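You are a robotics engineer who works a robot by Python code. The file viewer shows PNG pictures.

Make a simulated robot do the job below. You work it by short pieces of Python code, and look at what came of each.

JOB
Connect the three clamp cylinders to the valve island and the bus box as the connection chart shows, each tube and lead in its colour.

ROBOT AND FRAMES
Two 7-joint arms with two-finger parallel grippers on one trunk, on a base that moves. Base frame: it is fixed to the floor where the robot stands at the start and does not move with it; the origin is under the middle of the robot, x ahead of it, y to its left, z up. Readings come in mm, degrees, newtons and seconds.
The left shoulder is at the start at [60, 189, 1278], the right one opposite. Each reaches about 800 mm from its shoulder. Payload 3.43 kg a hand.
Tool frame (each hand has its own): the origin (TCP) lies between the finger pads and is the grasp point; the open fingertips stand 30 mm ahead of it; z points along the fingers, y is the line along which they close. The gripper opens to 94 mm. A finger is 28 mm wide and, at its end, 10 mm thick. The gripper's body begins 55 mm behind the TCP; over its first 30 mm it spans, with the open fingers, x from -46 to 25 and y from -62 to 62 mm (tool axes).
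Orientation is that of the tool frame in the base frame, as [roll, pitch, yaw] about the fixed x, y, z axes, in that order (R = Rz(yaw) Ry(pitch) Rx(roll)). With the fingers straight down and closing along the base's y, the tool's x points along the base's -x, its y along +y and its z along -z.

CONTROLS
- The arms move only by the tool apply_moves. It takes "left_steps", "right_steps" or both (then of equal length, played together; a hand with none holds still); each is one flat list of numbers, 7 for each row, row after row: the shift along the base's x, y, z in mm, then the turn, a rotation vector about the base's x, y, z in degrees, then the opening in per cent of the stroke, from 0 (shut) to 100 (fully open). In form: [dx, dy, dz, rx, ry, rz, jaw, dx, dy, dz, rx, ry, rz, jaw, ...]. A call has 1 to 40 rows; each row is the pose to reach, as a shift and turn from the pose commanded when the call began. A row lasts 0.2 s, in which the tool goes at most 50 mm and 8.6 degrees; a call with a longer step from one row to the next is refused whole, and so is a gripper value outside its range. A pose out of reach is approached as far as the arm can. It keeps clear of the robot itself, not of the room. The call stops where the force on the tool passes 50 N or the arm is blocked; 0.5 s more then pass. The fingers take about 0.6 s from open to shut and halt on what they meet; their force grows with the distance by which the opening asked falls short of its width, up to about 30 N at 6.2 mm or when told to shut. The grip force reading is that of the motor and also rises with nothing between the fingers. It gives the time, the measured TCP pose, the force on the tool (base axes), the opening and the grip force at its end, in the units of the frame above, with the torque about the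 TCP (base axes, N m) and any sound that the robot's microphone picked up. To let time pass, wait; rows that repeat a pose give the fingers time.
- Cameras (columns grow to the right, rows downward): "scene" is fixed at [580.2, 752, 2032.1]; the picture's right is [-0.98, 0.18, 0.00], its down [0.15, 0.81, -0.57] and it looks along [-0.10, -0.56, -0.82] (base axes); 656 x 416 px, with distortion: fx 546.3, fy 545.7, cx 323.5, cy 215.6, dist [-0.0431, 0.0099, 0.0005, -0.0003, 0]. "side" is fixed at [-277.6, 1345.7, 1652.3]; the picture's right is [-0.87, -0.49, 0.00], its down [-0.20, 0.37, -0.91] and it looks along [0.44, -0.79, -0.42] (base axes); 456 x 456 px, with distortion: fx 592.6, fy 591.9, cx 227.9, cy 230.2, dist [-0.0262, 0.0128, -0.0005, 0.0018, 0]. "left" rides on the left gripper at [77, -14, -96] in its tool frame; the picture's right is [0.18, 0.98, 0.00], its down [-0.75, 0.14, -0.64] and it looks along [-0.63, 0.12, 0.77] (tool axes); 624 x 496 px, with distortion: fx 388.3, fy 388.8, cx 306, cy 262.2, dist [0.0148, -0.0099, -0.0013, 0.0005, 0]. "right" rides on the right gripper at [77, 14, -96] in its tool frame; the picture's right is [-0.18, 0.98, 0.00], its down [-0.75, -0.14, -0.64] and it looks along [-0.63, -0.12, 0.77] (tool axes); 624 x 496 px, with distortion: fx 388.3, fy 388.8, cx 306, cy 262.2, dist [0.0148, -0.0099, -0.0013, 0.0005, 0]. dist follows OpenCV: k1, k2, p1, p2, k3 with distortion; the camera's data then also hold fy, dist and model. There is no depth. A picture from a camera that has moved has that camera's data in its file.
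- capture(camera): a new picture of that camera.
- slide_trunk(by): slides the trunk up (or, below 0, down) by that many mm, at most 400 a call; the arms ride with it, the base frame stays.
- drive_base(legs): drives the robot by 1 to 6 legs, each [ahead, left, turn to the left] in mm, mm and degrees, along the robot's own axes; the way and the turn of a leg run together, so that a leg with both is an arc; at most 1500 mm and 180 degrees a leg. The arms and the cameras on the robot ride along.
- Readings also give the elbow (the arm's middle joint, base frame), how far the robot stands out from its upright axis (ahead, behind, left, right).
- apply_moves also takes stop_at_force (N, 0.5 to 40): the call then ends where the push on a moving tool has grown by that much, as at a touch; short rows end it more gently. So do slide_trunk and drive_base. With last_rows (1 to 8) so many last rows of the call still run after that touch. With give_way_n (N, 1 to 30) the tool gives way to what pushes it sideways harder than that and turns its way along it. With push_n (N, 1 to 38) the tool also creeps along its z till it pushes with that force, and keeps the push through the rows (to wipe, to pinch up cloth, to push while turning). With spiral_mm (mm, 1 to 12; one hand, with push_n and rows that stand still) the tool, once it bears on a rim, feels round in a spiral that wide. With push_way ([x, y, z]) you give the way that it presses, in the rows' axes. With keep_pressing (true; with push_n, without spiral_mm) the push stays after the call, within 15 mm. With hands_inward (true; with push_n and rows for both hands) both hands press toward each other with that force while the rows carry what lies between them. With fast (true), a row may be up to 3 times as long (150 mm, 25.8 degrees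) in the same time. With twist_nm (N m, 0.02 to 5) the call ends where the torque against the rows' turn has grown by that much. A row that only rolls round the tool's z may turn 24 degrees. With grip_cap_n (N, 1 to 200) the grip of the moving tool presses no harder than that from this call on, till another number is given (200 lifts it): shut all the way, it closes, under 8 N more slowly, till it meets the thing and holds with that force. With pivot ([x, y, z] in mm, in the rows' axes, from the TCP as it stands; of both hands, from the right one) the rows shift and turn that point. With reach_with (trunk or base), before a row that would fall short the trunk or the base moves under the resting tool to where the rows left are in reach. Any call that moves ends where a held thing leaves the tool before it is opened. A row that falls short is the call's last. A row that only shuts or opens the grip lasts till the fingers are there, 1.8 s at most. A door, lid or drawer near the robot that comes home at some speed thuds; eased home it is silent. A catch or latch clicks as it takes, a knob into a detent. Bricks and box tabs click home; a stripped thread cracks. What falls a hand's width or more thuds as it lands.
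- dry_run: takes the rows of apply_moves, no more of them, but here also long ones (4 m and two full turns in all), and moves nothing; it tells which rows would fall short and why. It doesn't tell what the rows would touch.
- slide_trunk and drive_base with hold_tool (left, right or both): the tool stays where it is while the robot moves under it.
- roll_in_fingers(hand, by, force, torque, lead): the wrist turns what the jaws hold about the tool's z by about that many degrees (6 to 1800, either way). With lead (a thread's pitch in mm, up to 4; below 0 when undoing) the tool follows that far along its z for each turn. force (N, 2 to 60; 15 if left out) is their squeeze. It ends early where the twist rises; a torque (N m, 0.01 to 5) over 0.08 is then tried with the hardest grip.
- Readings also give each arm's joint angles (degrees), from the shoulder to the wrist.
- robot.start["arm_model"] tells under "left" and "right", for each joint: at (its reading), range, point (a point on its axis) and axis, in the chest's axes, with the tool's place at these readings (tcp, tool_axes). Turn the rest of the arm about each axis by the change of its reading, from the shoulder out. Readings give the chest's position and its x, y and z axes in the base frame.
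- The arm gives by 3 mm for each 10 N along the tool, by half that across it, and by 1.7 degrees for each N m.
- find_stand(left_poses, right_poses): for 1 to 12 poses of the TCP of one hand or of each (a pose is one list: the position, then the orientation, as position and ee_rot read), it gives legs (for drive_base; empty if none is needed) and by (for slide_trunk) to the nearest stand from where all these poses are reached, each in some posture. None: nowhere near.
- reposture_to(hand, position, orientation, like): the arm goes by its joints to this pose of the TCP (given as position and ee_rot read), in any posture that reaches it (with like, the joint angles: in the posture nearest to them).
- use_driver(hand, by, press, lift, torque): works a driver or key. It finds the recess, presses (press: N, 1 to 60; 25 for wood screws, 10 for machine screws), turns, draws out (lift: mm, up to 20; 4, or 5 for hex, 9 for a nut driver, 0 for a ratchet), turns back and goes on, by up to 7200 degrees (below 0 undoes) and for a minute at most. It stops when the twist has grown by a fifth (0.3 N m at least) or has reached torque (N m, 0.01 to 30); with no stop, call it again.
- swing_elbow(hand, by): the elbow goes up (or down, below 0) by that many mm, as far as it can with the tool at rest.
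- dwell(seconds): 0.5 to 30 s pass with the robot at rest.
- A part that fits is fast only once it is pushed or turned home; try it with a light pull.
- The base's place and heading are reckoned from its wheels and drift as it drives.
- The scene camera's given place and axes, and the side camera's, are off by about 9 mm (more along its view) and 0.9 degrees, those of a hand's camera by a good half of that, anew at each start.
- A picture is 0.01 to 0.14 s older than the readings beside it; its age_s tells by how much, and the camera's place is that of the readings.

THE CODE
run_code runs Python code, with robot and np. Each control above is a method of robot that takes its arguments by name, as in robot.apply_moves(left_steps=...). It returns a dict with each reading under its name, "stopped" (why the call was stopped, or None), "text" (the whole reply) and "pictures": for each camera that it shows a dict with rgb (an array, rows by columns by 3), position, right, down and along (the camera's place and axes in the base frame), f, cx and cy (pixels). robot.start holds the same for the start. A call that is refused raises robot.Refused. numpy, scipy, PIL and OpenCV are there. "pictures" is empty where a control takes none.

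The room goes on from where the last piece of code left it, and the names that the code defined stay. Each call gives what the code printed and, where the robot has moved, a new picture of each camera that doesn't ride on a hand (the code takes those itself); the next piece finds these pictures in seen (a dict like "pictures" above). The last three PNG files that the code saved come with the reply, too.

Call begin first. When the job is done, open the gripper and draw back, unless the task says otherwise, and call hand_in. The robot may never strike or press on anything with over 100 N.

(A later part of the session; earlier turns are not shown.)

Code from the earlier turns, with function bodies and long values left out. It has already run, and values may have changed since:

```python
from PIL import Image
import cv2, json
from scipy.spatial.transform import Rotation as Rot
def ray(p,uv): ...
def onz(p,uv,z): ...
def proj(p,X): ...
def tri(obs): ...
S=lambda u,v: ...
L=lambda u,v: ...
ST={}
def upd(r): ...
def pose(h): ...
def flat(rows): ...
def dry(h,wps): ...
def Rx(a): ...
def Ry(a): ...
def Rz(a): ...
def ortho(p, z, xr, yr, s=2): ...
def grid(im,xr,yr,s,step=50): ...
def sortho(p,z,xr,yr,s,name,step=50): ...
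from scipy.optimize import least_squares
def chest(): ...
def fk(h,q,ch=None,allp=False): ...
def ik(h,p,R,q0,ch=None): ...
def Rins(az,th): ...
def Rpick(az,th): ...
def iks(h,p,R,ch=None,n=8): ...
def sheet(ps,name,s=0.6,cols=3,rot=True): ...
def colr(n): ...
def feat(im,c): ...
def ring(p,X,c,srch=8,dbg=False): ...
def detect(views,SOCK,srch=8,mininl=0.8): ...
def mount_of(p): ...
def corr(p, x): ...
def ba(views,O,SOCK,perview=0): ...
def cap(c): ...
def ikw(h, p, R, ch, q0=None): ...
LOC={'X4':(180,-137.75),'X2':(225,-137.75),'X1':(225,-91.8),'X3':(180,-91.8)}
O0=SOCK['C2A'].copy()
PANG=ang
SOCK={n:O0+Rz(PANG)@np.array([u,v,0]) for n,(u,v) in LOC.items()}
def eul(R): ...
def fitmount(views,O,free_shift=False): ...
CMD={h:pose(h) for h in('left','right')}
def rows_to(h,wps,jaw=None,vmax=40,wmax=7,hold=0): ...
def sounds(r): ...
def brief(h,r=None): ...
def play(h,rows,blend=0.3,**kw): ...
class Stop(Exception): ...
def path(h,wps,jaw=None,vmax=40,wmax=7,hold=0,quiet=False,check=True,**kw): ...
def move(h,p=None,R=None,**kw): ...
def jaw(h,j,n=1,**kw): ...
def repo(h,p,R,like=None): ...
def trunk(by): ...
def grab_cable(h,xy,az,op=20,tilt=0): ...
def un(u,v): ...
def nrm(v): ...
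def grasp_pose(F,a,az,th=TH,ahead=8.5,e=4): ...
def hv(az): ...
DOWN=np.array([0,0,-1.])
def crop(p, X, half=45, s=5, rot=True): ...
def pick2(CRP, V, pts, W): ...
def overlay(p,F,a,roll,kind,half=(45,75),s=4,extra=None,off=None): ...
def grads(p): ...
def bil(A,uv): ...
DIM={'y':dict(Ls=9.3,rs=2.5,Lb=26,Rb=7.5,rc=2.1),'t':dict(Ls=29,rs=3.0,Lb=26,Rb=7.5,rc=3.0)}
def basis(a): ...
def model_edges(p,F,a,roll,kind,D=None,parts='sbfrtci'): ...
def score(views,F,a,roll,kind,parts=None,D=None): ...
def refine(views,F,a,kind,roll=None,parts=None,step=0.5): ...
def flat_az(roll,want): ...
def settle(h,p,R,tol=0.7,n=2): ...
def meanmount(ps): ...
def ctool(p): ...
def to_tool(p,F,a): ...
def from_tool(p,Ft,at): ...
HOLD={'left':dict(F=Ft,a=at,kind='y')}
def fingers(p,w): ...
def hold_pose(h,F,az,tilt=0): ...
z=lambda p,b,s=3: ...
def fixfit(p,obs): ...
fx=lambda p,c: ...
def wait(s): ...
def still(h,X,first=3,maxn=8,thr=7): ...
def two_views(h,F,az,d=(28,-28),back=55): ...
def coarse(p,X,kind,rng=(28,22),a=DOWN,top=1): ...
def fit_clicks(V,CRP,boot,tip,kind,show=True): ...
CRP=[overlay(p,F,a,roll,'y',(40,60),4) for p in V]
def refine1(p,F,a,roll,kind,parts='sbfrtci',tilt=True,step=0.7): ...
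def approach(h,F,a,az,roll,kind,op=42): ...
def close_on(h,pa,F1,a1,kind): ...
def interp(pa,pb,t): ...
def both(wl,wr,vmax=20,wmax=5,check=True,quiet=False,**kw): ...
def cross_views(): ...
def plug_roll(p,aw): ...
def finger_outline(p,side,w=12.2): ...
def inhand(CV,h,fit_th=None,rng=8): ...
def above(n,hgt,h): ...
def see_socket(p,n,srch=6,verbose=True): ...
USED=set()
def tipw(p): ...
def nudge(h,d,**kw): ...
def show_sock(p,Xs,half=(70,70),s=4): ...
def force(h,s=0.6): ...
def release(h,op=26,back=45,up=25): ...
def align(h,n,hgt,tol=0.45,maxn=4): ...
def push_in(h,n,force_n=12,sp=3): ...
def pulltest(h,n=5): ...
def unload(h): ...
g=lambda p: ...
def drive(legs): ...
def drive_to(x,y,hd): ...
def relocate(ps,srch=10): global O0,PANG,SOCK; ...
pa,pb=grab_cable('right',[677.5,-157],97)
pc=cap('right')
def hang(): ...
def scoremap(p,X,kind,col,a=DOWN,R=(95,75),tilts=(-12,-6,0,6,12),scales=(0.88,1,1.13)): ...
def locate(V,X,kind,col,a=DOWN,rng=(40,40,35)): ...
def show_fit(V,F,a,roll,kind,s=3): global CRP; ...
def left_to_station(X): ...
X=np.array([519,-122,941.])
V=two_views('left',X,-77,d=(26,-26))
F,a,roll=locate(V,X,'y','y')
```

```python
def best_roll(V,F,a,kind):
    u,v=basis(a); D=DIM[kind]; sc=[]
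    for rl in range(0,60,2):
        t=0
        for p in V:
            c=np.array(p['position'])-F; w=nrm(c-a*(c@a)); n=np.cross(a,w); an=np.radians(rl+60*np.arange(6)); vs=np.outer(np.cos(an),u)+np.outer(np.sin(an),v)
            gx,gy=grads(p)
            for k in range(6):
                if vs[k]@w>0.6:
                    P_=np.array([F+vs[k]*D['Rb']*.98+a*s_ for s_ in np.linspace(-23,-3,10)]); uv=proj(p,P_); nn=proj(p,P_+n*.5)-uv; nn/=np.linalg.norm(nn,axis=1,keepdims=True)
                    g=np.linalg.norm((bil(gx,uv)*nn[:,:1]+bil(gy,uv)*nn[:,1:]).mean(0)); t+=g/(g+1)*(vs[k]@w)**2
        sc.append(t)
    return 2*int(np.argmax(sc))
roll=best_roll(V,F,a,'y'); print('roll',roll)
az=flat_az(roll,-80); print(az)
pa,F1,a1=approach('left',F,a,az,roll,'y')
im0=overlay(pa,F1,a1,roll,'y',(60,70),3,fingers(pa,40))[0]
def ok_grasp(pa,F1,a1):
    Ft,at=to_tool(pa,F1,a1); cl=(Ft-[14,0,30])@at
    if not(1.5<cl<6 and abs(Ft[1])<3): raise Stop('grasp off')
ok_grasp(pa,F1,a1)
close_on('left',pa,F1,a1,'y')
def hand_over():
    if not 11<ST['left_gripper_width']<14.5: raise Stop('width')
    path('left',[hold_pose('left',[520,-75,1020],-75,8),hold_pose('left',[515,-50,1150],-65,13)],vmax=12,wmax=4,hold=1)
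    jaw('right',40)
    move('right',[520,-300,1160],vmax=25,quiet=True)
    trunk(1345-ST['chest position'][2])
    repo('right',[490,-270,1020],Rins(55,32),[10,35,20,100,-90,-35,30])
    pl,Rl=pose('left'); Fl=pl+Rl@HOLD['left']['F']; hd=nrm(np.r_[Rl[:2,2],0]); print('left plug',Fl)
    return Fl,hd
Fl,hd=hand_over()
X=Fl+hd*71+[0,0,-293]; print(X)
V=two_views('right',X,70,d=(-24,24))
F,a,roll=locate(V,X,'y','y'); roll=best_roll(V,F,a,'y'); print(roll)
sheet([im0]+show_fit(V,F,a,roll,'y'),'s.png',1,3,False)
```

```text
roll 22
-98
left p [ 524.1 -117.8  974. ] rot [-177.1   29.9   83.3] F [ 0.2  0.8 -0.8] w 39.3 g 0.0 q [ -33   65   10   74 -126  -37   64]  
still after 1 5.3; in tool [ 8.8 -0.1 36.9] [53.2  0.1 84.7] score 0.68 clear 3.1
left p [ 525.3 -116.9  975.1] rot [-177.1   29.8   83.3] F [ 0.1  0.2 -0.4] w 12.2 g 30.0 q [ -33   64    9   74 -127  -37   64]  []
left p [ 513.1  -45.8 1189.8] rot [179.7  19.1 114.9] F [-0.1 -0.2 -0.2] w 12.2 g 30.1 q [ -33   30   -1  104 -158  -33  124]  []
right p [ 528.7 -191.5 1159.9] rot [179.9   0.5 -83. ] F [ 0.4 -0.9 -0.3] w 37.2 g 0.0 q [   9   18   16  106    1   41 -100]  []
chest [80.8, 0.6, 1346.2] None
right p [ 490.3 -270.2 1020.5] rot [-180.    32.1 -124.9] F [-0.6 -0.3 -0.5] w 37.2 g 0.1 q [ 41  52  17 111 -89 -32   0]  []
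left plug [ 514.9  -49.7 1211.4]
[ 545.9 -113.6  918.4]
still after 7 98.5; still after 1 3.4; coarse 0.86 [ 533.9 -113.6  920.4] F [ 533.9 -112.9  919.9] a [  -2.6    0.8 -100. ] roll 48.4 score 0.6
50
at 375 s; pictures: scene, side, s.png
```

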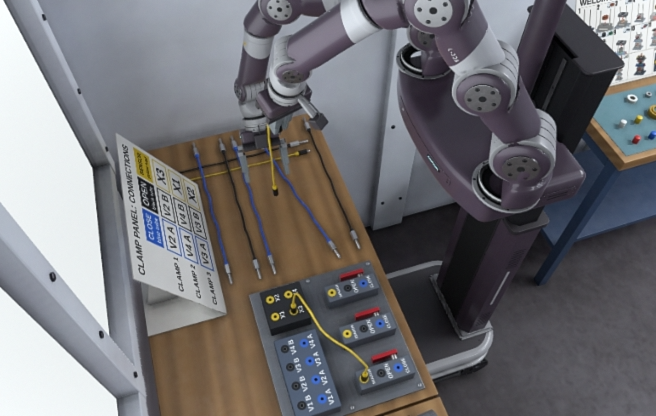

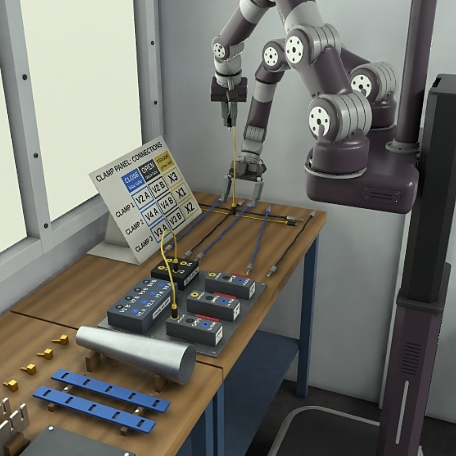

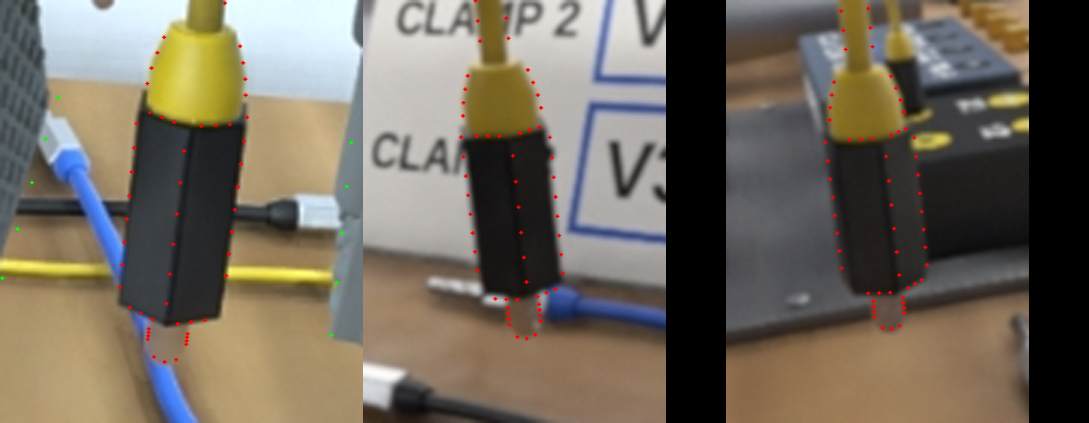

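```python
V=two_views('right',F,70,d=(-24,))+[V[1]]
F,a,roll=locate(V,F,'y','y',rng=(10,10,6)); roll=best_roll(V,F,a,'y'); az=flat_az(roll,60); print(roll,az)
pa,F1,a1=approach('right',F,a,az,roll,'y')
im0=overlay(pa,F1,a1,roll,'y',(50,55),3,fingers(pa,40))[0]
ok_grasp(pa,F1,a1)
close_on('right',pa,F1,a1,'y')
def cross(low=None):
    if not 11<ST['right_gripper_width']<14.5: raise Stop('width')
    both([hold_pose('left',[520,-30,1100],-55,5),hold_pose('left',[540,-30,1000],-45)],[hold_pose('right',[540,-130,980],50),hold_pose('right',[540,-140,1000],45)],vmax=15,wmax=4)
    CV,_=cross_views()
    return CV,inhand(CV,'left')+inhand(CV,'right')
CV,ims=cross()
sheet([im0]+ims,'s.png',1,5,False)
```

```text
still after 7 2.8; coarse 0.84 [ 533.9 -114.9  919.9] F [ 533.9 -114.7  919.8] a [  -2.4    0.6 -100. ] roll 48.8 score 0.59
52 52
right p [ 529.7 -125.8  956.4] rot [ 178.6   31.5 -128.9] F [-0.4 -0.2  0.1] w 39.3 g 0.0 q [ 13  57  30  98 -54 -34  -5]  
still after 0 4.3; in tool [ 8.2  2.  38.1] [53.1 -0.1 84.8] score 0.64 clear 3.8
right p [ 528.1 -125.2  956.5] rot [ 178.5   31.6 -129.1] F [ 0.  -1.1 -0.2] w 12.0 g 30.1 q [ 13  57  30  98 -54 -34  -5]  []
left p [ 530.5  -21.1 1035.1] rot [-179.4   32.4  135.2] F [-0.5  0.1  0.1] w 12.2 g 30.5 q [-29  38  43  84 -40 -19  19]  []
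right p [ 533.  -149.9 1036.1] rot [-180.    32.  -135.1] F [-0.4  0.4 -0.8] w 12.0 g 30.0 q [ 16  42  29 110 -53 -33  -2]  
left x [ 1.3 -0.4  0.6 -0.   1.1  0. ] score 0.62 F [ 7.9  0.6 37.9] th 32.2 ay 0.0 clear 3.5
right x [ 2.7 -0.7  0.3  0.1 -0.9 -0. ] score 0.69 F [ 6.3  0.3 40.2] th 32.1 ay 0.0 clear 4.6
at 412 s; pictures: scene, side, s.png
```

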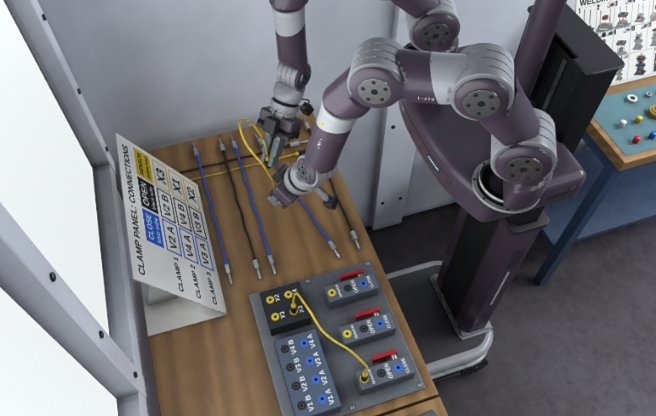

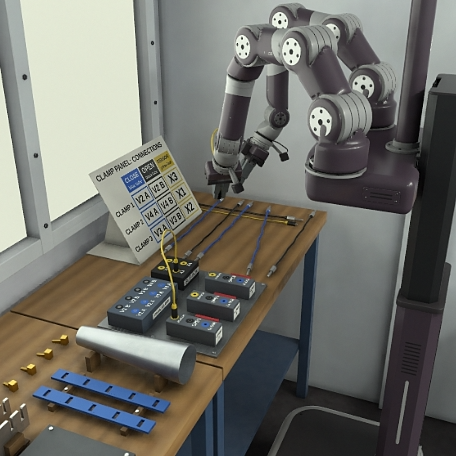

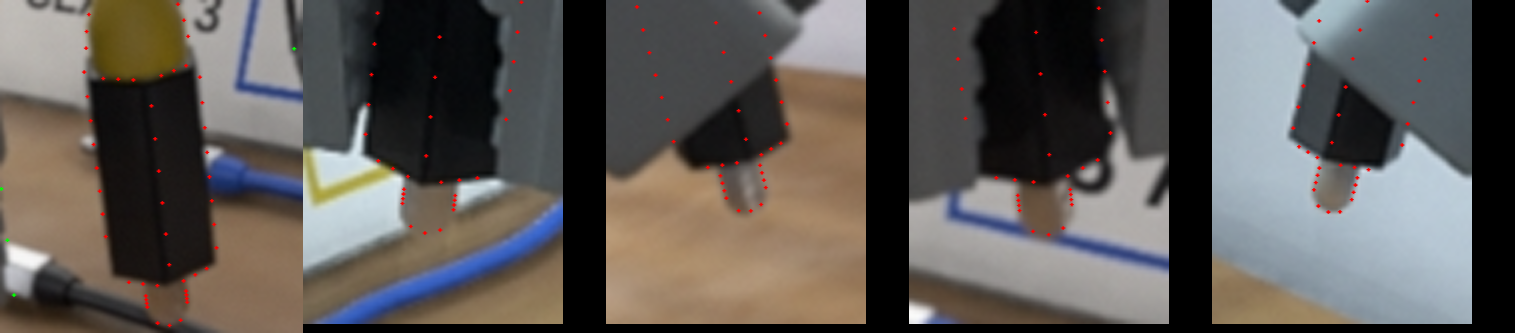

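```python
def plugF(h): p,R=CMD[h]; return p+R@HOLD[h]['F']
def carry(nl,azl,nr,azr,zh=1090,hov=(45,45),mid=None):
    Fl,Fr=plugF('left'),plugF('right'); L1,R1=SOCK[nl].copy(),SOCK[nr].copy(); L1[2]=R1[2]=zh
    wl=[hold_pose('left',[Fl[0],Fl[1],zh],-45)];wr=[hold_pose('right',[Fr[0],Fr[1],zh],45)]
    if mid: wl.append(hold_pose('left',*mid[0])); wr.append(hold_pose('right',*mid[1]))
    wl.append(hold_pose('left',L1,azl)); wr.append(hold_pose('right',R1,azr))
    both(wl,wr,vmax=22,wmax=5,quiet=True)
    both([hold_pose('left',above(nl,hov[0],'left'),azl)],[hold_pose('right',above(nr,hov[1],'right'),azr)],vmax=12)
carry('C2S',-12,'X1',88)
sheet([cap('left'),cap('right')],'s.png',1,2)
```

```text
left p [418.8 280.4 959.4] rot [-179.5   32.4  168.2] F [-0.9  0.7  0.9] w 12.2 g 29.9 q [ 22  35  69  88 -32 -41 -10]  []
right p [587.  188.4 961.7] rot [179.7  31.9 -92.2] F [0.7 0.4 0.3] w 12.0 g 30.0 q [ -24   85   -3   66 -115  -29   66]
at 421 s; pictures: scene, side, s.png
```

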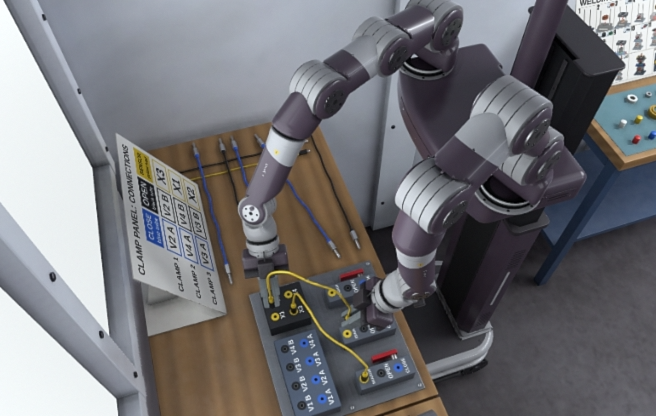

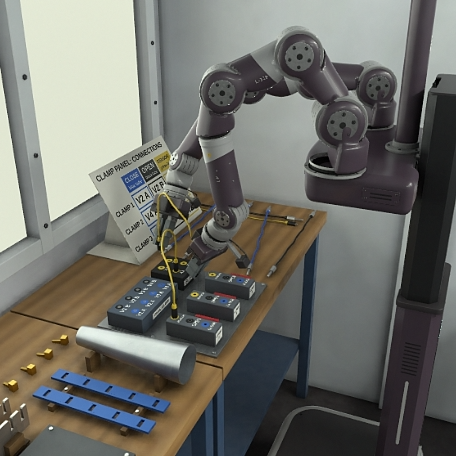

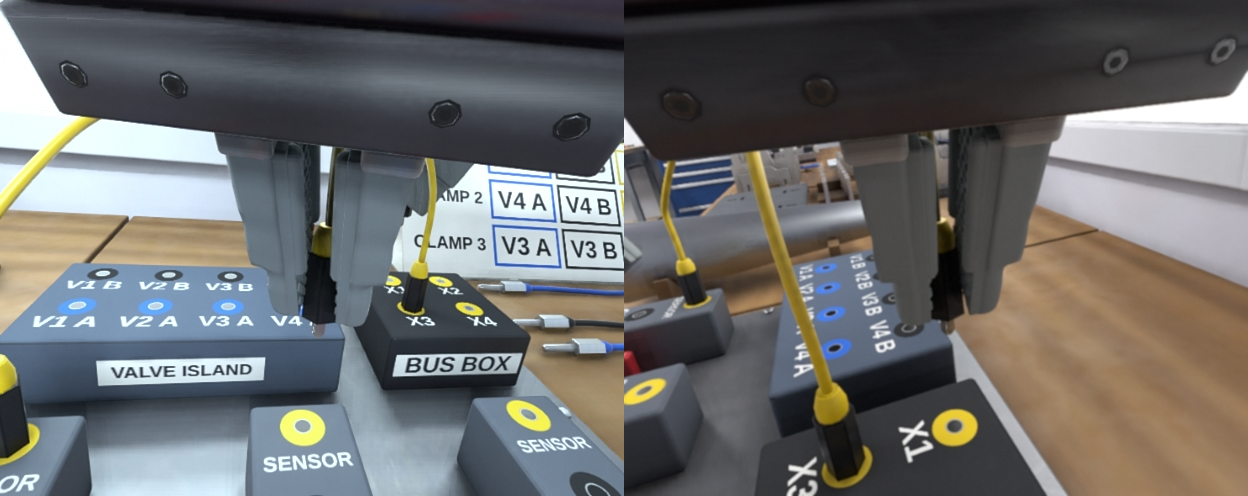

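```python
LOG=[]
def depth(h,n):
    p=cap(h); Xs=see_socket(p,n,verbose=False); Xs=SOCK[n] if Xs is None else Xs; T,aw=tipw(p); return p,Xs,T-Xs
def insert(h,n,az,fmax=20):
    global IMS
    kind=HOLD[h]['kind']
    move(h,*hold_pose(h,above(n,14,h),az),vmax=8,hold=1,stop_at_force=8,quiet=True)
    if ST['stopped']: raise Stop('met something on the way down')
    align(h,n,8,tol=0.8,maxn=2); p,Xs=align(h,n,3,tol=0.6,maxn=3); IMS=[show_sock(p,Xs,(55,55),3)]
    r,p,Xs=push_in(h,n,14); snap=any('snap' in s or 'click' in s for s in sounds(r)); dp=-(tipw(p)[0]-Xs)[2]
    if not snap:
        if dp<3.5: IMS.append(show_sock(p,Xs,(55,55),3)); sheet(IMS,'s.png',1,3,False); raise Stop('not in the hole')
        r=nudge(h,[0,0,-(DIM[kind]['Ls']-dp+7)],vmax=1,stop_at_force=fmax); brief(h,r); snap=any('snap' in s or 'click' in s for s in sounds(r))
        unload(h); p,Xs,d=depth(h,n); print('tip-socket',d)
    IMS.append(show_sock(p,Xs,(55,55),3))
    if not snap or not pulltest(h): sheet(IMS,'s.png',1,3,False); raise Stop('not fast')
    pl=release(h); USED.add(n); del HOLD[h]; LOG.append(n)
    return [cv2.resize(np.asarray(pl['rgb'])[::-1,::-1][130:430,130:500],None,fx=1.1,fy=1.1)]
ims=insert('left','C2S',-12)
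ims+=insert('right','X1',88)
sheet(ims,'s.png',1,2,False)
```

```text
rings [('X4', [0.7, 0.1]), ('V1A', [0.5, 0.8]), ('V1B', [0.5, 0.9]), ('V2A', [0.3, 0.7]), ('V2B', [0.3, 0.7]), ('V3A', [0.5, 0.6]), ('C2B', [0.4, 0.4]), ('C2S', [0.5, 0.4]), ('C3S', [0.6, 0.2])] shift [0.1 0.5 0.2]
 off [ 0.3 -0.5  6.5] off [ 0.  -0.1 -0.8]
 rings [('X4', [-1.8, 2.0]), ('V1A', [-0.8, 0.6]), ('V1B', [-0.8, 0.7]), ('V2A', [-1.0, 0.6]), ('C2B', [-0.4, 0.7]), ('C2S', [-0.7, 0.8]), ('C3S', [-0.8, 1.9])] shift [-0.1  0.7 -0.4]
 off [ 0.  -0.1  4.2] off [-0.8 -0.3  0.2] off [-0.3 -0.   0.2]
left p [417.8 281.7 904.7] rot [-179.1   34.1  168.1] F [-0.6  0.9 -0.7] w 12.2 g 30.0 q [ 23  48  69  76 -33 -45 -12] STOP stopped in row 2 (left hand): it sank and bears again, or is held from two sides; the commanded pose is now the measured one ['heard: snap']
['left_mean force: [-0.27, -0.31, 6.19]', 'the left tool went since the first touch: [-1.1, 0.4, -7.2]']
tip-socket [ 0.4 -0.2 -9. ]
pull test True -0.1 []
left p [417.4 282.2 904.7] rot [-179.2   34.4  168.2] F [ 0.  -0.6  0.1] w 24.9 g 0.1 q [ 24  49  69  76 -34 -45 -12]  []
left p [373.9 293.2 929.6] rot [-179.2   34.4  168.2] F [-0.3 -0.4 -0.2] w 24.9 g 0.1 q [ 33  41  72  84 -38 -47 -18]  []
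 rings [('X2', [-1.6, 0.7]), ('X1', [-1.4, 0.6])] shift [-1.4  0.8 -0.2]
 off [ 2.2 -1.   8.2] off [ 0.2  0.1 -0.7]
 rings [('X2', [-1.1, 1.9]), ('X1', [-0.9, 1.5])] shift [-0.8  2.4 -0.6]
 off [0.2 0.1 4.3] off [-0.2  0.1 -0.3]
right p [586.1 188.7 905.8] rot [179.1  32.8 -92.3] F [-2.6 -0.2  1.5] w 11.9 g 30.0 q [ -24   96   -4   54 -116  -31   67] STOP stopped in row 2 (right hand): it sank and bears again, or is held from two sides; the commanded pose is now the measured one ['heard: snap']
['right_mean force: [-0.47, -1.43, 6.77]', 'the right tool went since the first touch: [0.4, -0.7, -6.9]']
tip-socket [ 0.1 -0.1 -8.9]
pull test True 0.0 []
right p [586.6 190.  904.7] rot [179.3  33.2 -92. ] F [ 0.1  1.3 -0.6] w 24.9 g 0.0 q [ -24   97   -4   54 -115  -31   66]  []
right p [586.2 143.1 932. ] rot [179.3  33.3 -92.1] F [ 0.7  0.4 -0.3] w 24.9 g 0.1 q [ -19   85    2   66 -106  -31   52]  []
at 445 s; pictures: scene, side, s.png
```

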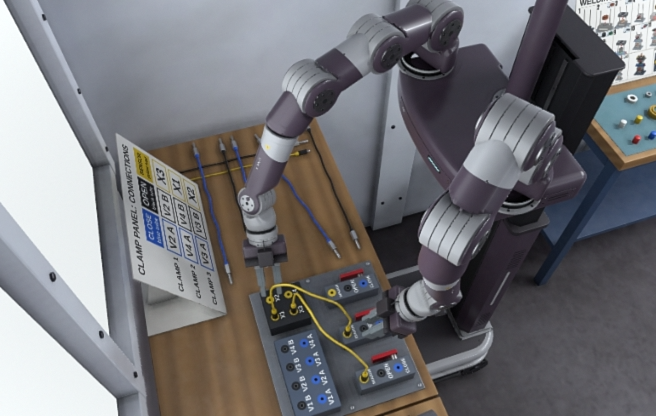

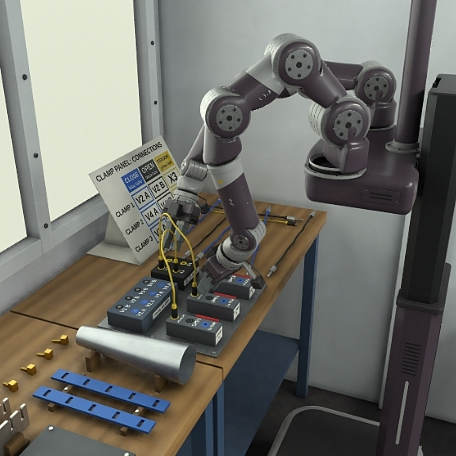

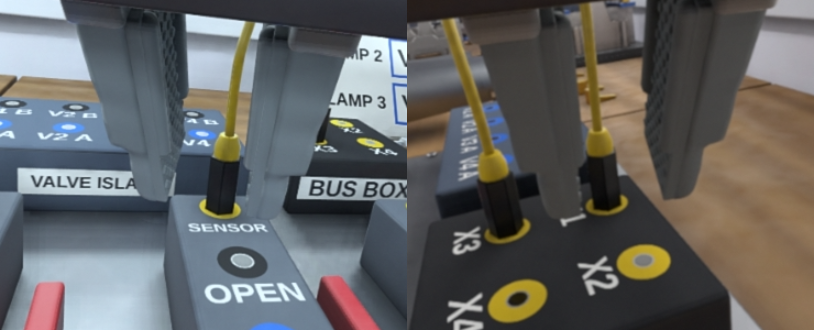

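```python
def right_home():
    p=CMD['right'][0]; move('right',[480,-120,1060],Rins(60,32),vmax=30,quiet=True)
    repo('right',[520,-170,1020],Rins(97,0),[8,35,20,100,0,30,-98])
move('right',CMD['right'][0]+[0,-80,40],vmax=15,quiet=True)
move('left',CMD['left'][0]+[-35,10,40],vmax=15,quiet=True)
move('left',[350,330,1140],Rins(-30,32),vmax=25)
right_home()
trunk(1275-ST['chest position'][2])
pa,pb=grab_cable('right',[644,-178],97)
move('right',pose('right')[0]+[0,0,40],vmax=10)
pc=cap('right')
hang()
wait(3)
sd=cap('side'); sc=cap('scene')
sheet([cv2.resize(pa['rgb'][::-1,::-1][100:496,130:500],None,fx=1,fy=1),z(sd,(190,70,320,235),2.4),z(sc,(210,70,340,235),2.4)],'s.png',1,3,False)
```

```text
left p [ 350.5  329.7 1142.1] rot [-180.    32.3  149.9] F [ 0.5  0.  -0.9] w 24.9 g 0.0 q [ 47  13  34 128 -91 -32   8]  []
right p [ 520.6 -170.4 1019.7] rot [179.9  -0.2 -83. ] F [ 0.1  0.2 -0.1] w 24.9 g 0.0 q [  6  44  27  98  -1  12 -95]  []
chest [79.7, 2.0, 1276.7] None
right p [ 645.8 -177.2  849.8] rot [179.9   0.3 -83. ] F [-0.5 -0.4 -0.4] w 19.0 g 0.0 q [  7  78  13  57   0  31 -98] STOP stopped in row 9 (right hand): the force on the tool changed by as much as was asked; the commanded pose now lies on the row's line, as far along as t []
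right p [ 644.9 -178.3  850.4] rot [179.9   0.3 -83. ] F [0.7 0.2 0.8] w 5.1 g 30.1 q [  7  78  13  57   0  31 -97]  []
right p [ 643.3 -178.1  890.5] rot [179.9   0.3 -83. ] F [-0.7  0.1 -1.9] w 5.1 g 30.3 q [  7  70  15  63   0  32 -98]  []
right p [ 530.8 -189.5 1160.2] rot [179.9   0.3 -83. ] F [-0.1  0.  -0.3] w 5.1 g 30.2 q [  9  16  17 104   0  42 -99]  []
at 474 s; pictures: scene, side, s.png
```

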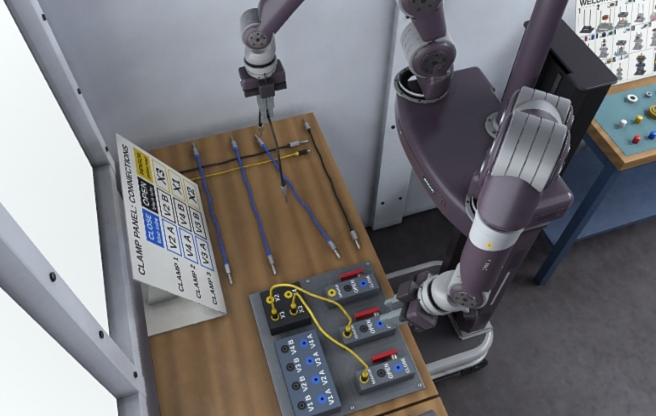

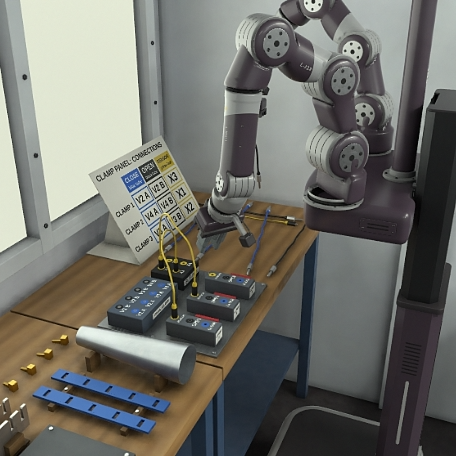

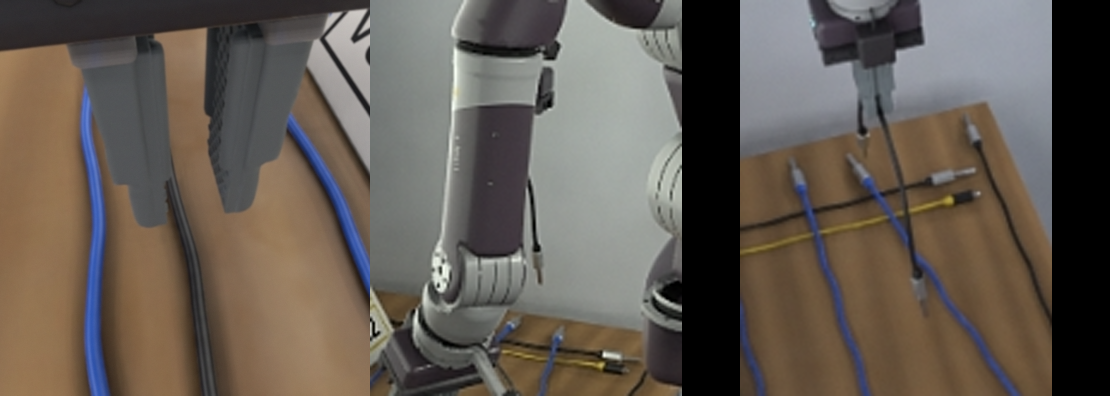

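```python
def on_plane(p,uv,P0,n):
    o,d=ray(p,uv); return o+d*((P0-o)@n)/(d@n)
scc=fx(sc,'scene'); pr=cap('right')
X=on_plane(scc,(284.7,194),pose('right')[0],hv(7)); print(X)
print(proj(pr,X))
sheet([pr],'s2.png',1,1)
```

```text
[515.7 -68.  967.7]
[[330.4 227.1]]
at 475 s; pictures: s2.png
```

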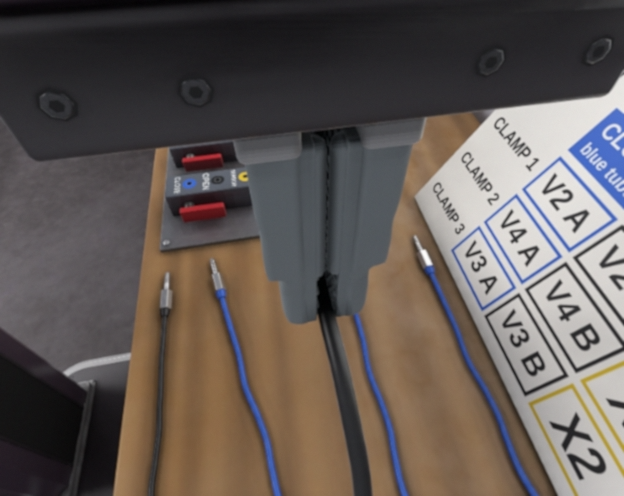

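```python
def tip_pose(P_,R): return np.array(P_,float)-R[:,2]*30,R
move('right',*tip_pose([530,-200,1135],Rins(97,-28)),vmax=10,wmax=3)
wait(4)
sc=cap('scene'); Image.fromarray(z(sc,(210,70,340,235),3)).save('s2.png')
X=np.array([520,-118,950.])
left_to_station(X)
V=two_views('left',X,-77,d=(26,-26),back=65)
F,a,roll=locate(V,X,'t','k',a=nrm([0,.15,-1])); roll=best_roll(V,F,a,'t'); print(roll)
sheet(show_fit(V,F,a,roll,'t',4),'s.png',1,2,False)
```

```text
right p [ 527.2 -185.1 1160.7] rot [-179.8  -28.3  -83.1] F [ 0.2 -0.5 -0.8] w 5.1 g 29.5 q [ -7  16  21 104 -39  49 -54]  []
left p [ 473.8  -36.4 1080.7] rot [179.9  32.  129.7] F [0.5 0.6 1. ] w 93.9 g 0.1 q [-34  17  35 107 -55 -14  34]  []
still after 0 3.3; still after 2 3.8; coarse 0.82 [ 518. -118.  936.] F [ 517.2 -118.   936.7] a [ -4.3  17.6 -98.3] roll 8.0 score 0.59
8
at 503 s; pictures: scene, side, s2.png, s.png
```

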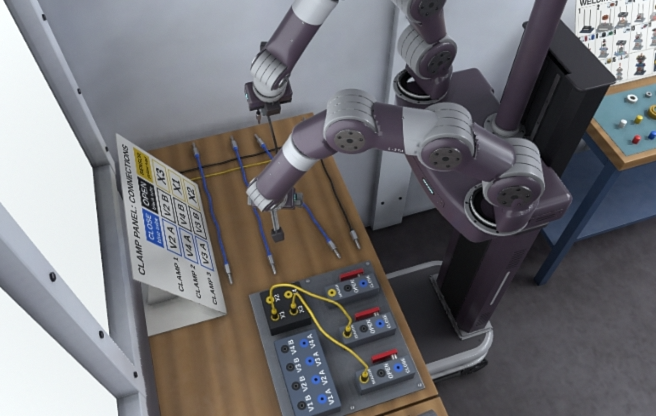

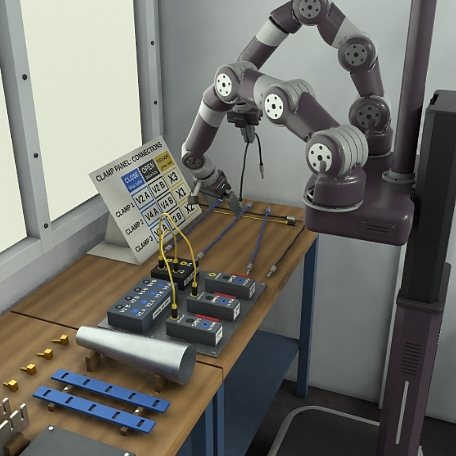

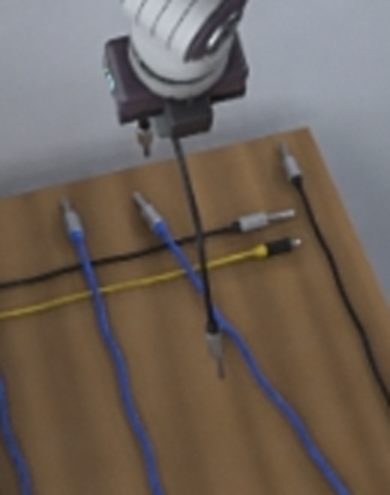

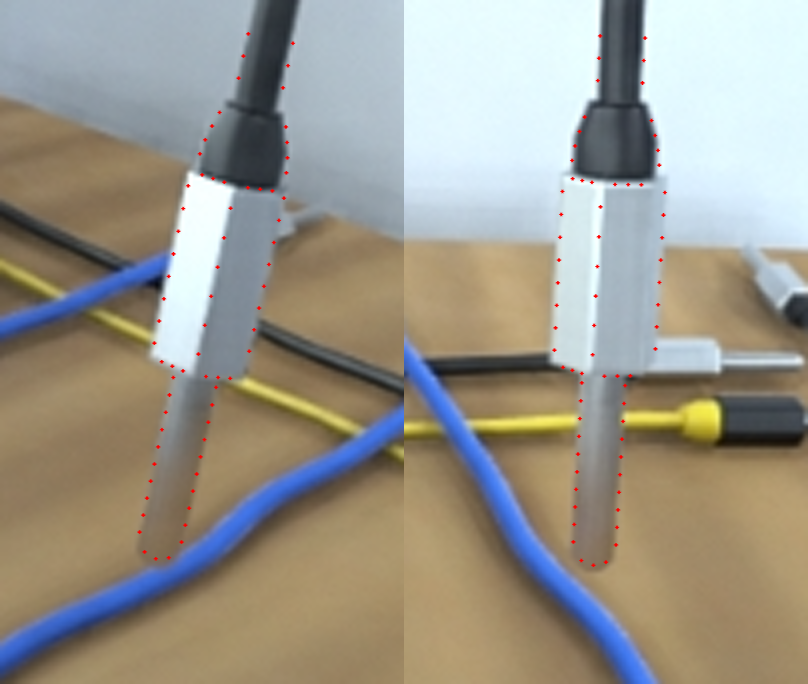

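```python
DIM['t']['Ls']=29.7
az=flat_az(roll,-72); print(az)
pa,F1,a1=approach('left',F,a,az,roll,'t')
im0=overlay(pa,F1,a1,roll,'t',(60,100),3,fingers(pa,40))[0]
ok_grasp(pa,F1,a1)
close_on('left',pa,F1,a1,'t')
def lean_pose(h,F,az,laz,lean):
    p,R=hold_pose(h,F,az); Q=Rot.from_rotvec(np.cross([0,0,1.],hv(laz))*np.radians(lean)).as_matrix(); R=Q@R
    return np.array(F,float)-R@HOLD[h]['F'],R
r=upd(robot.slide_trunk(by=float(1370-ST['chest position'][2]),hold_tool='both')); print(r['stopped'],ST['chest position'])
for h in CMD: CMD[h]=pose(h); brief(h)
def dry2(h,wps):
    return robot.dry_run(**{h+'_steps':flat(rows_to(h,wps,vmax=15,wmax=4))})['text'][:160]
for az_,laz,ln in[(-60,-105,13),(-70,-110,13),(-80,-110,13),(-90,-110,13)]:
    print(az_,laz,dry2('left',[hold_pose('left',[535,-80,1020],az_,8),lean_pose('left',[560,-50,1150],az_,laz,ln)]))
sheet([im0],'s.png',1,1,False)
```

```text
-52
left p [ 510.9 -114.9  974. ] rot [175.2  22.2 126.3] F [ 0.   0.4 -0.4] w 39.2 g 0.0 q [-45  56   7  95 -64  -2  49]  
still after 0 6.8; in tool [ 8.8  1.6 36.6] [52.6 -0.6 85.1] score 0.52 clear 2.9
left p [ 509.9 -114.7  974. ] rot [175.3  22.3 126.3] F [-0.4 -1.2  0.6] w 11.9 g 30.0 q [-44  56   7  95 -64  -2  49]  []
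None [80.8, 0.8, 1305.0]
left p [ 510.5 -114.4  972.2] rot [175.3  22.3 126.3] F [-0.6 -0.1 -0.8] w 11.9 g 29.7 q [-44  52  26  79 -71  -2  56]  
right p [ 528.  -188.1 1159.5] rot [-179.7  -28.1  -83.2] F [-0.1 -0.3 -0.3] w 5.1 g 29.6 q [ -7  26  11 111 -43  44 -48]  
-60 -105 every row is in reach
-70 -110 every row is in reach
-80 -110 every row is in reach
-90 -110 every row is in reach
at 520 s; pictures: scene, side, s.png
```

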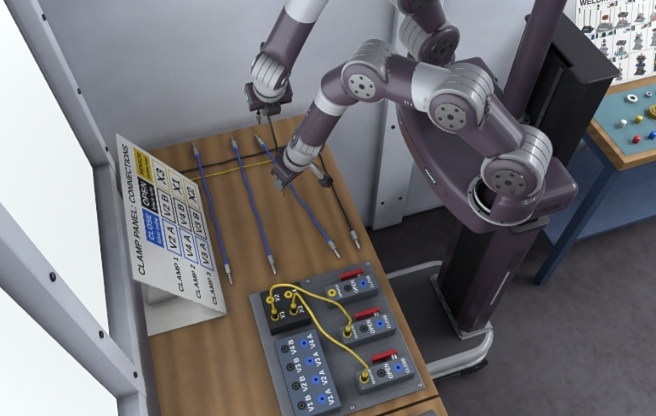

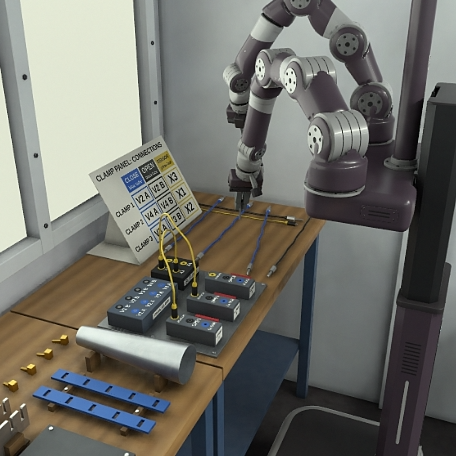

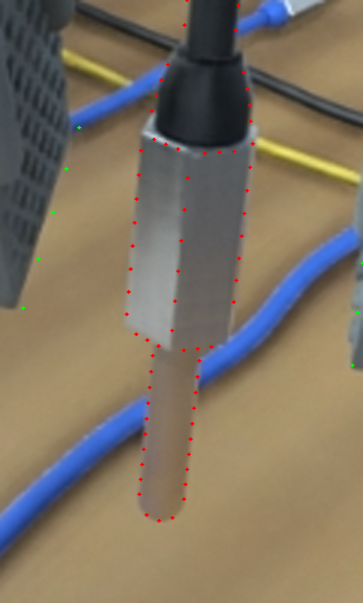

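```python
def hand_over_t(az_=-60,laz=-105,ln=13,Fl=(560,-50,1150)):
    if not 11<ST['left_gripper_width']<14.5: raise Stop('width')
    both([hold_pose('left',[535,-80,1000],az_,8)],[tip_pose([530,-200,1125],Rins(97,0))],vmax=10,wmax=3,quiet=True)
    both([lean_pose('left',Fl,az_,laz,ln)],[tip_pose([525,-185,1110],Rins(97,0))],vmax=10,wmax=3)
    wait(2); jaw('right',45)
    move('right',[510,-310,1180],vmax=15,quiet=True)
    repo('right',[520,-320,1040],Rins(85,32),[30,45,20,100,-120,-40,30])
    wait(4)
hand_over_t()
sd=cap('side'); sc=cap('scene'); pr=cap('right')
sheet([pr['rgb'][::-1,::-1],z(sd,(190,70,320,235),3),z(sc,(210,70,340,235),3)],'s.png',1,3,False)
```

```text
left p [ 553.8  -47.7 1186.5] rot [170.3  22.4 115.7] F [-1.2 -0.5 -1.4] w 11.9 g 30.1 q [ -34   41  -14  110 -164  -20  130]  []
right p [ 524.  -182.6 1140.1] rot [180.   -0.1 -82.9] F [ 0.1 -0.2 -0.1] w 5.1 g 29.7 q [  7  26   9 113   0  32 -97]  
right p [ 523.8 -183.3 1139. ] rot [179.9  -0.1 -82.9] F [ 0.  -0.5 -0.3] w 42.0 g 0.1 q [  7  26   9 113   0  32 -98]  []
right p [ 520.2 -320.8 1039.5] rot [-179.9   32.3  -94.8] F [-0.4  0.2 -0.3] w 42.0 g 0.1 q [  43   58   -3  101 -142  -49   28]  []
at 540 s; pictures: scene, side, s.png
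```

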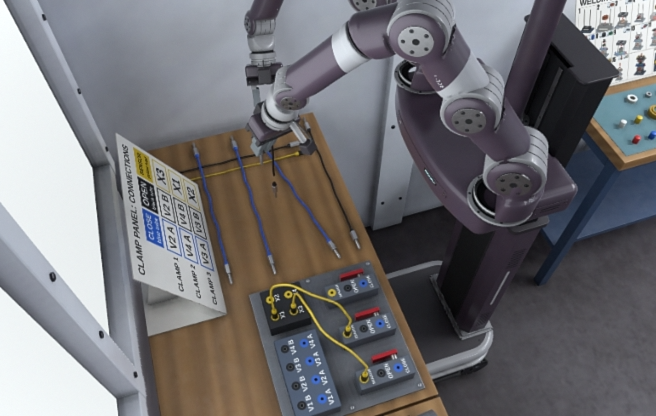

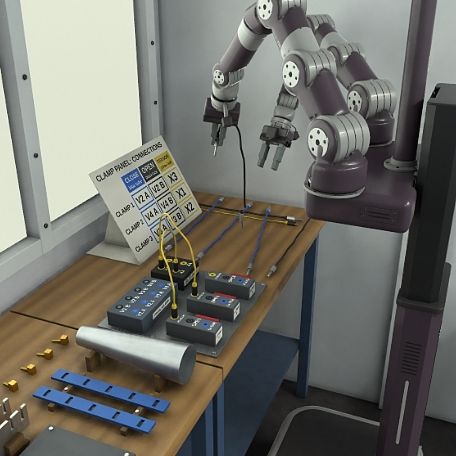

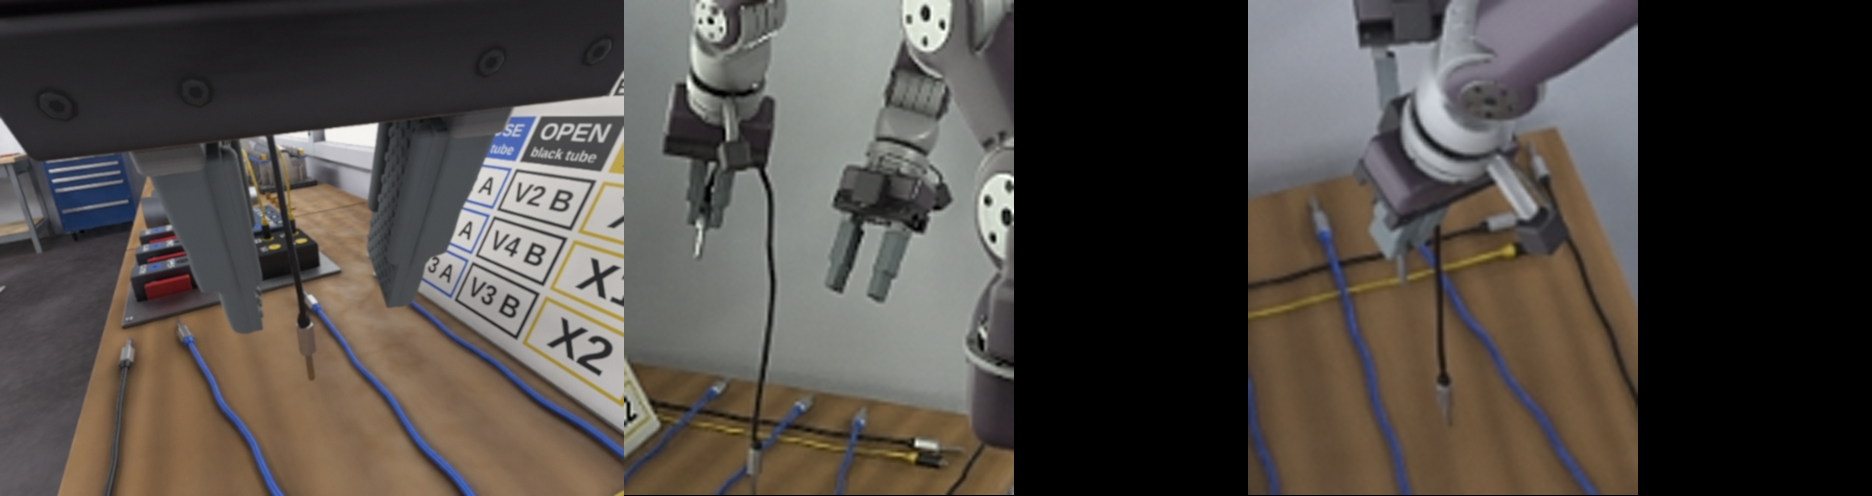

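```python
X,e=tri([(pr,un(307,354)),(fx(sc,'scene'),(275.3,203.5))]); print(X,e,plugF('left'))
V=two_views('right',X,92,d=(-26,24),back=65)
F,a,roll=locate(V,X,'t','k'); roll=best_roll(V,F,a,'t'); print(roll,ST['right_joint angles'])
sheet(show_fit(V,F,a,roll,'t',3),'s.png',1,2,False)
```

```text
[ 538.4 -125.3  857.9] [0.5, 0.5] [ 560.5  -50.  1149.9]
still after 2 3.4; still after 4 6.8; coarse 0.84 [ 532.4 -149.3  877.9] F [ 532.4 -149.8  878. ] a [  -0.7   -1.7 -100. ] roll 30.7 score 0.54
30 [20.8, 85.8, -2.2, 70.0, -149.1, -52.6, 25.5]
at 569 s; pictures: scene, side, s.png
```

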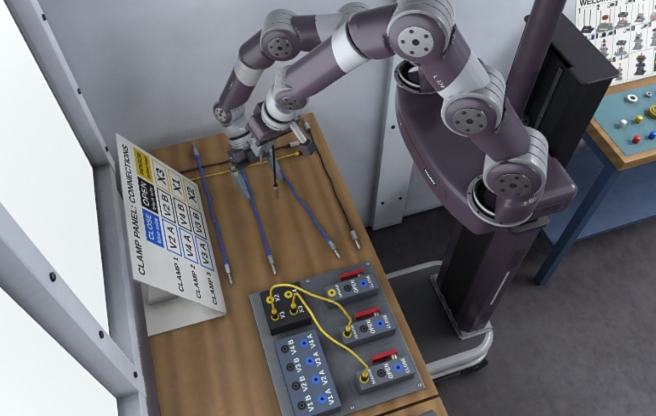

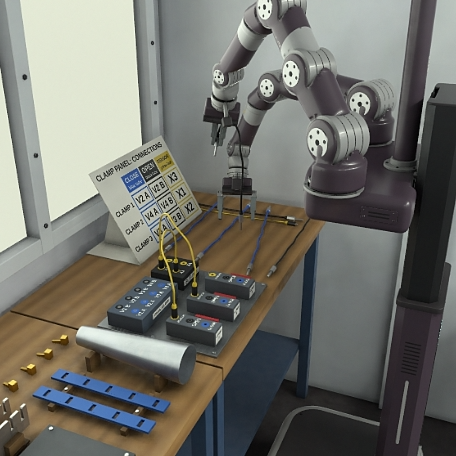

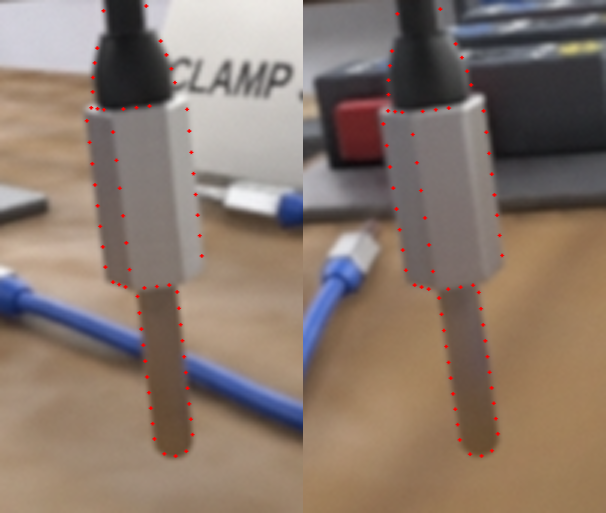

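```python
pa,F1,a1=approach('right',F,a,90,roll,'t')
im0=overlay(pa,F1,a1,roll,'t',(50,95),2.6,fingers(pa,40))[0]
ok_grasp(pa,F1,a1)
close_on('right',pa,F1,a1,'t')
def cross():
    if not 11<ST['right_gripper_width']<14.5: raise Stop('width')
    both([hold_pose('left',[545,-25,1080],-55,5),hold_pose('left',[540,-20,1000],-45)],[hold_pose('right',[535,-150,970],65),hold_pose('right',[540,-145,1000],45)],vmax=12,wmax=4)
    CV,_=cross_views()
    return CV,inhand(CV,'left')+inhand(CV,'right')
CV,ims=cross()
sheet([im0]+ims,'s.png',1,5,False)
```

```text
right p [ 532.9 -161.   915.7] rot [179.8  30.8 -90.1] F [ 0.8  0.2 -0.2] w 39.9 g 0.0 q [  20   68   10   94 -115  -33   14]  
still after 7 21.7; in tool [ 9.6  0.2 38.5] [52.6  0.9 85. ] score 0.51 clear 4.9
right p [ 531.7 -161.8  915.2] rot [179.7  30.9 -90.1] F [-0.4 -0.7 -0.3] w 12.0 g 29.7 q [  20   69   10   94 -115  -33   14]  []
left p [ 531.9  -11.4 1035.6] rot [-179.9   31.8  134.9] F [ 0.6  0.9 -0.4] w 11.9 g 29.6 q [-28  39  27  99 -41 -19  19]  []
right p [ 531.3 -153.3 1038.8] rot [ 179.9   31.5 -135.3] F [-0.2  0.4  0. ] w 12.0 g 30.3 q [ 17  36  25 116 -59 -30   5]  
left x [-0.3  0.3  0.7  0.3  0.2 -0. ] score 0.44 F [ 9.2  0.7 36.6] th 32.5 ay -0.0 clear 3.0
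right x [-0.7 -0.2  0.3 -0.2 -0.2  0.2] score 0.5 F [ 9.8  0.3 37.6] th 31.3 ay 0.012 clear 4.3
at 603 s; pictures: scene, side, s.png
```

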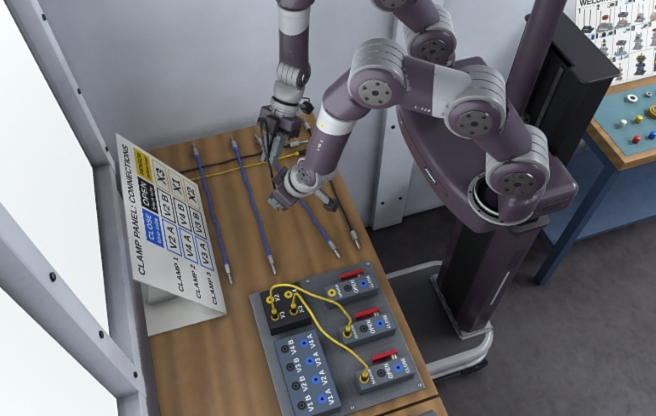

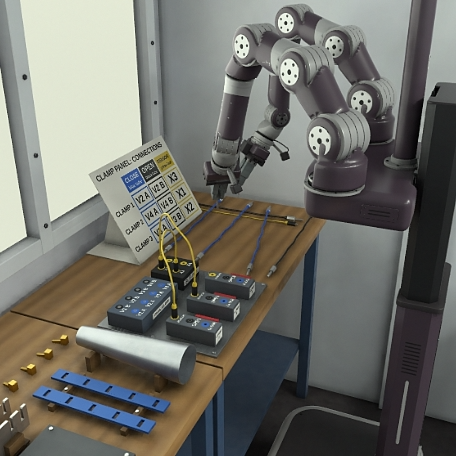

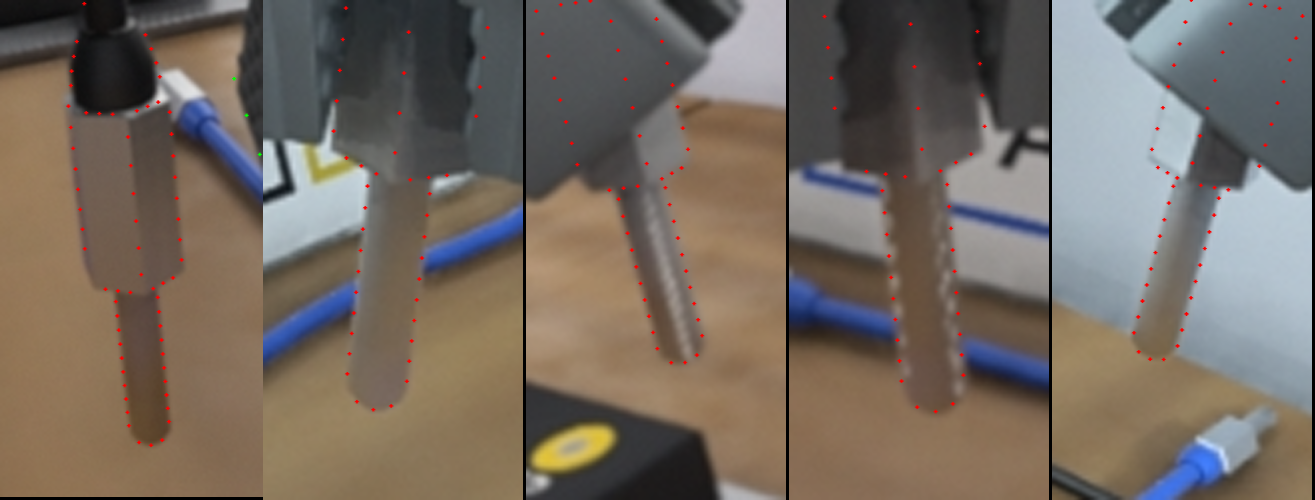

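```python
carry('V4B',-98,'C2B',62,zh=1110,hov=(35,35))
sheet([cap('left'),cap('right')],'s.png',1,2)
```

```text
left p [577.3 301.  968.8] rot [-180.    32.6   82.2] F [-0.5  0.8 -0.7] w 11.9 g 30.1 q [  17   82   -4   63 -149  -62   38]  []
right p [387.4 263.5 971.3] rot [-179.2   31.3 -116.5] F [ 0.2 -0.4 -0.2] w 12.0 g 29.8 q [-56  29  82  37 -32   1  32]
at 616 s; pictures: scene, side, s.png
```

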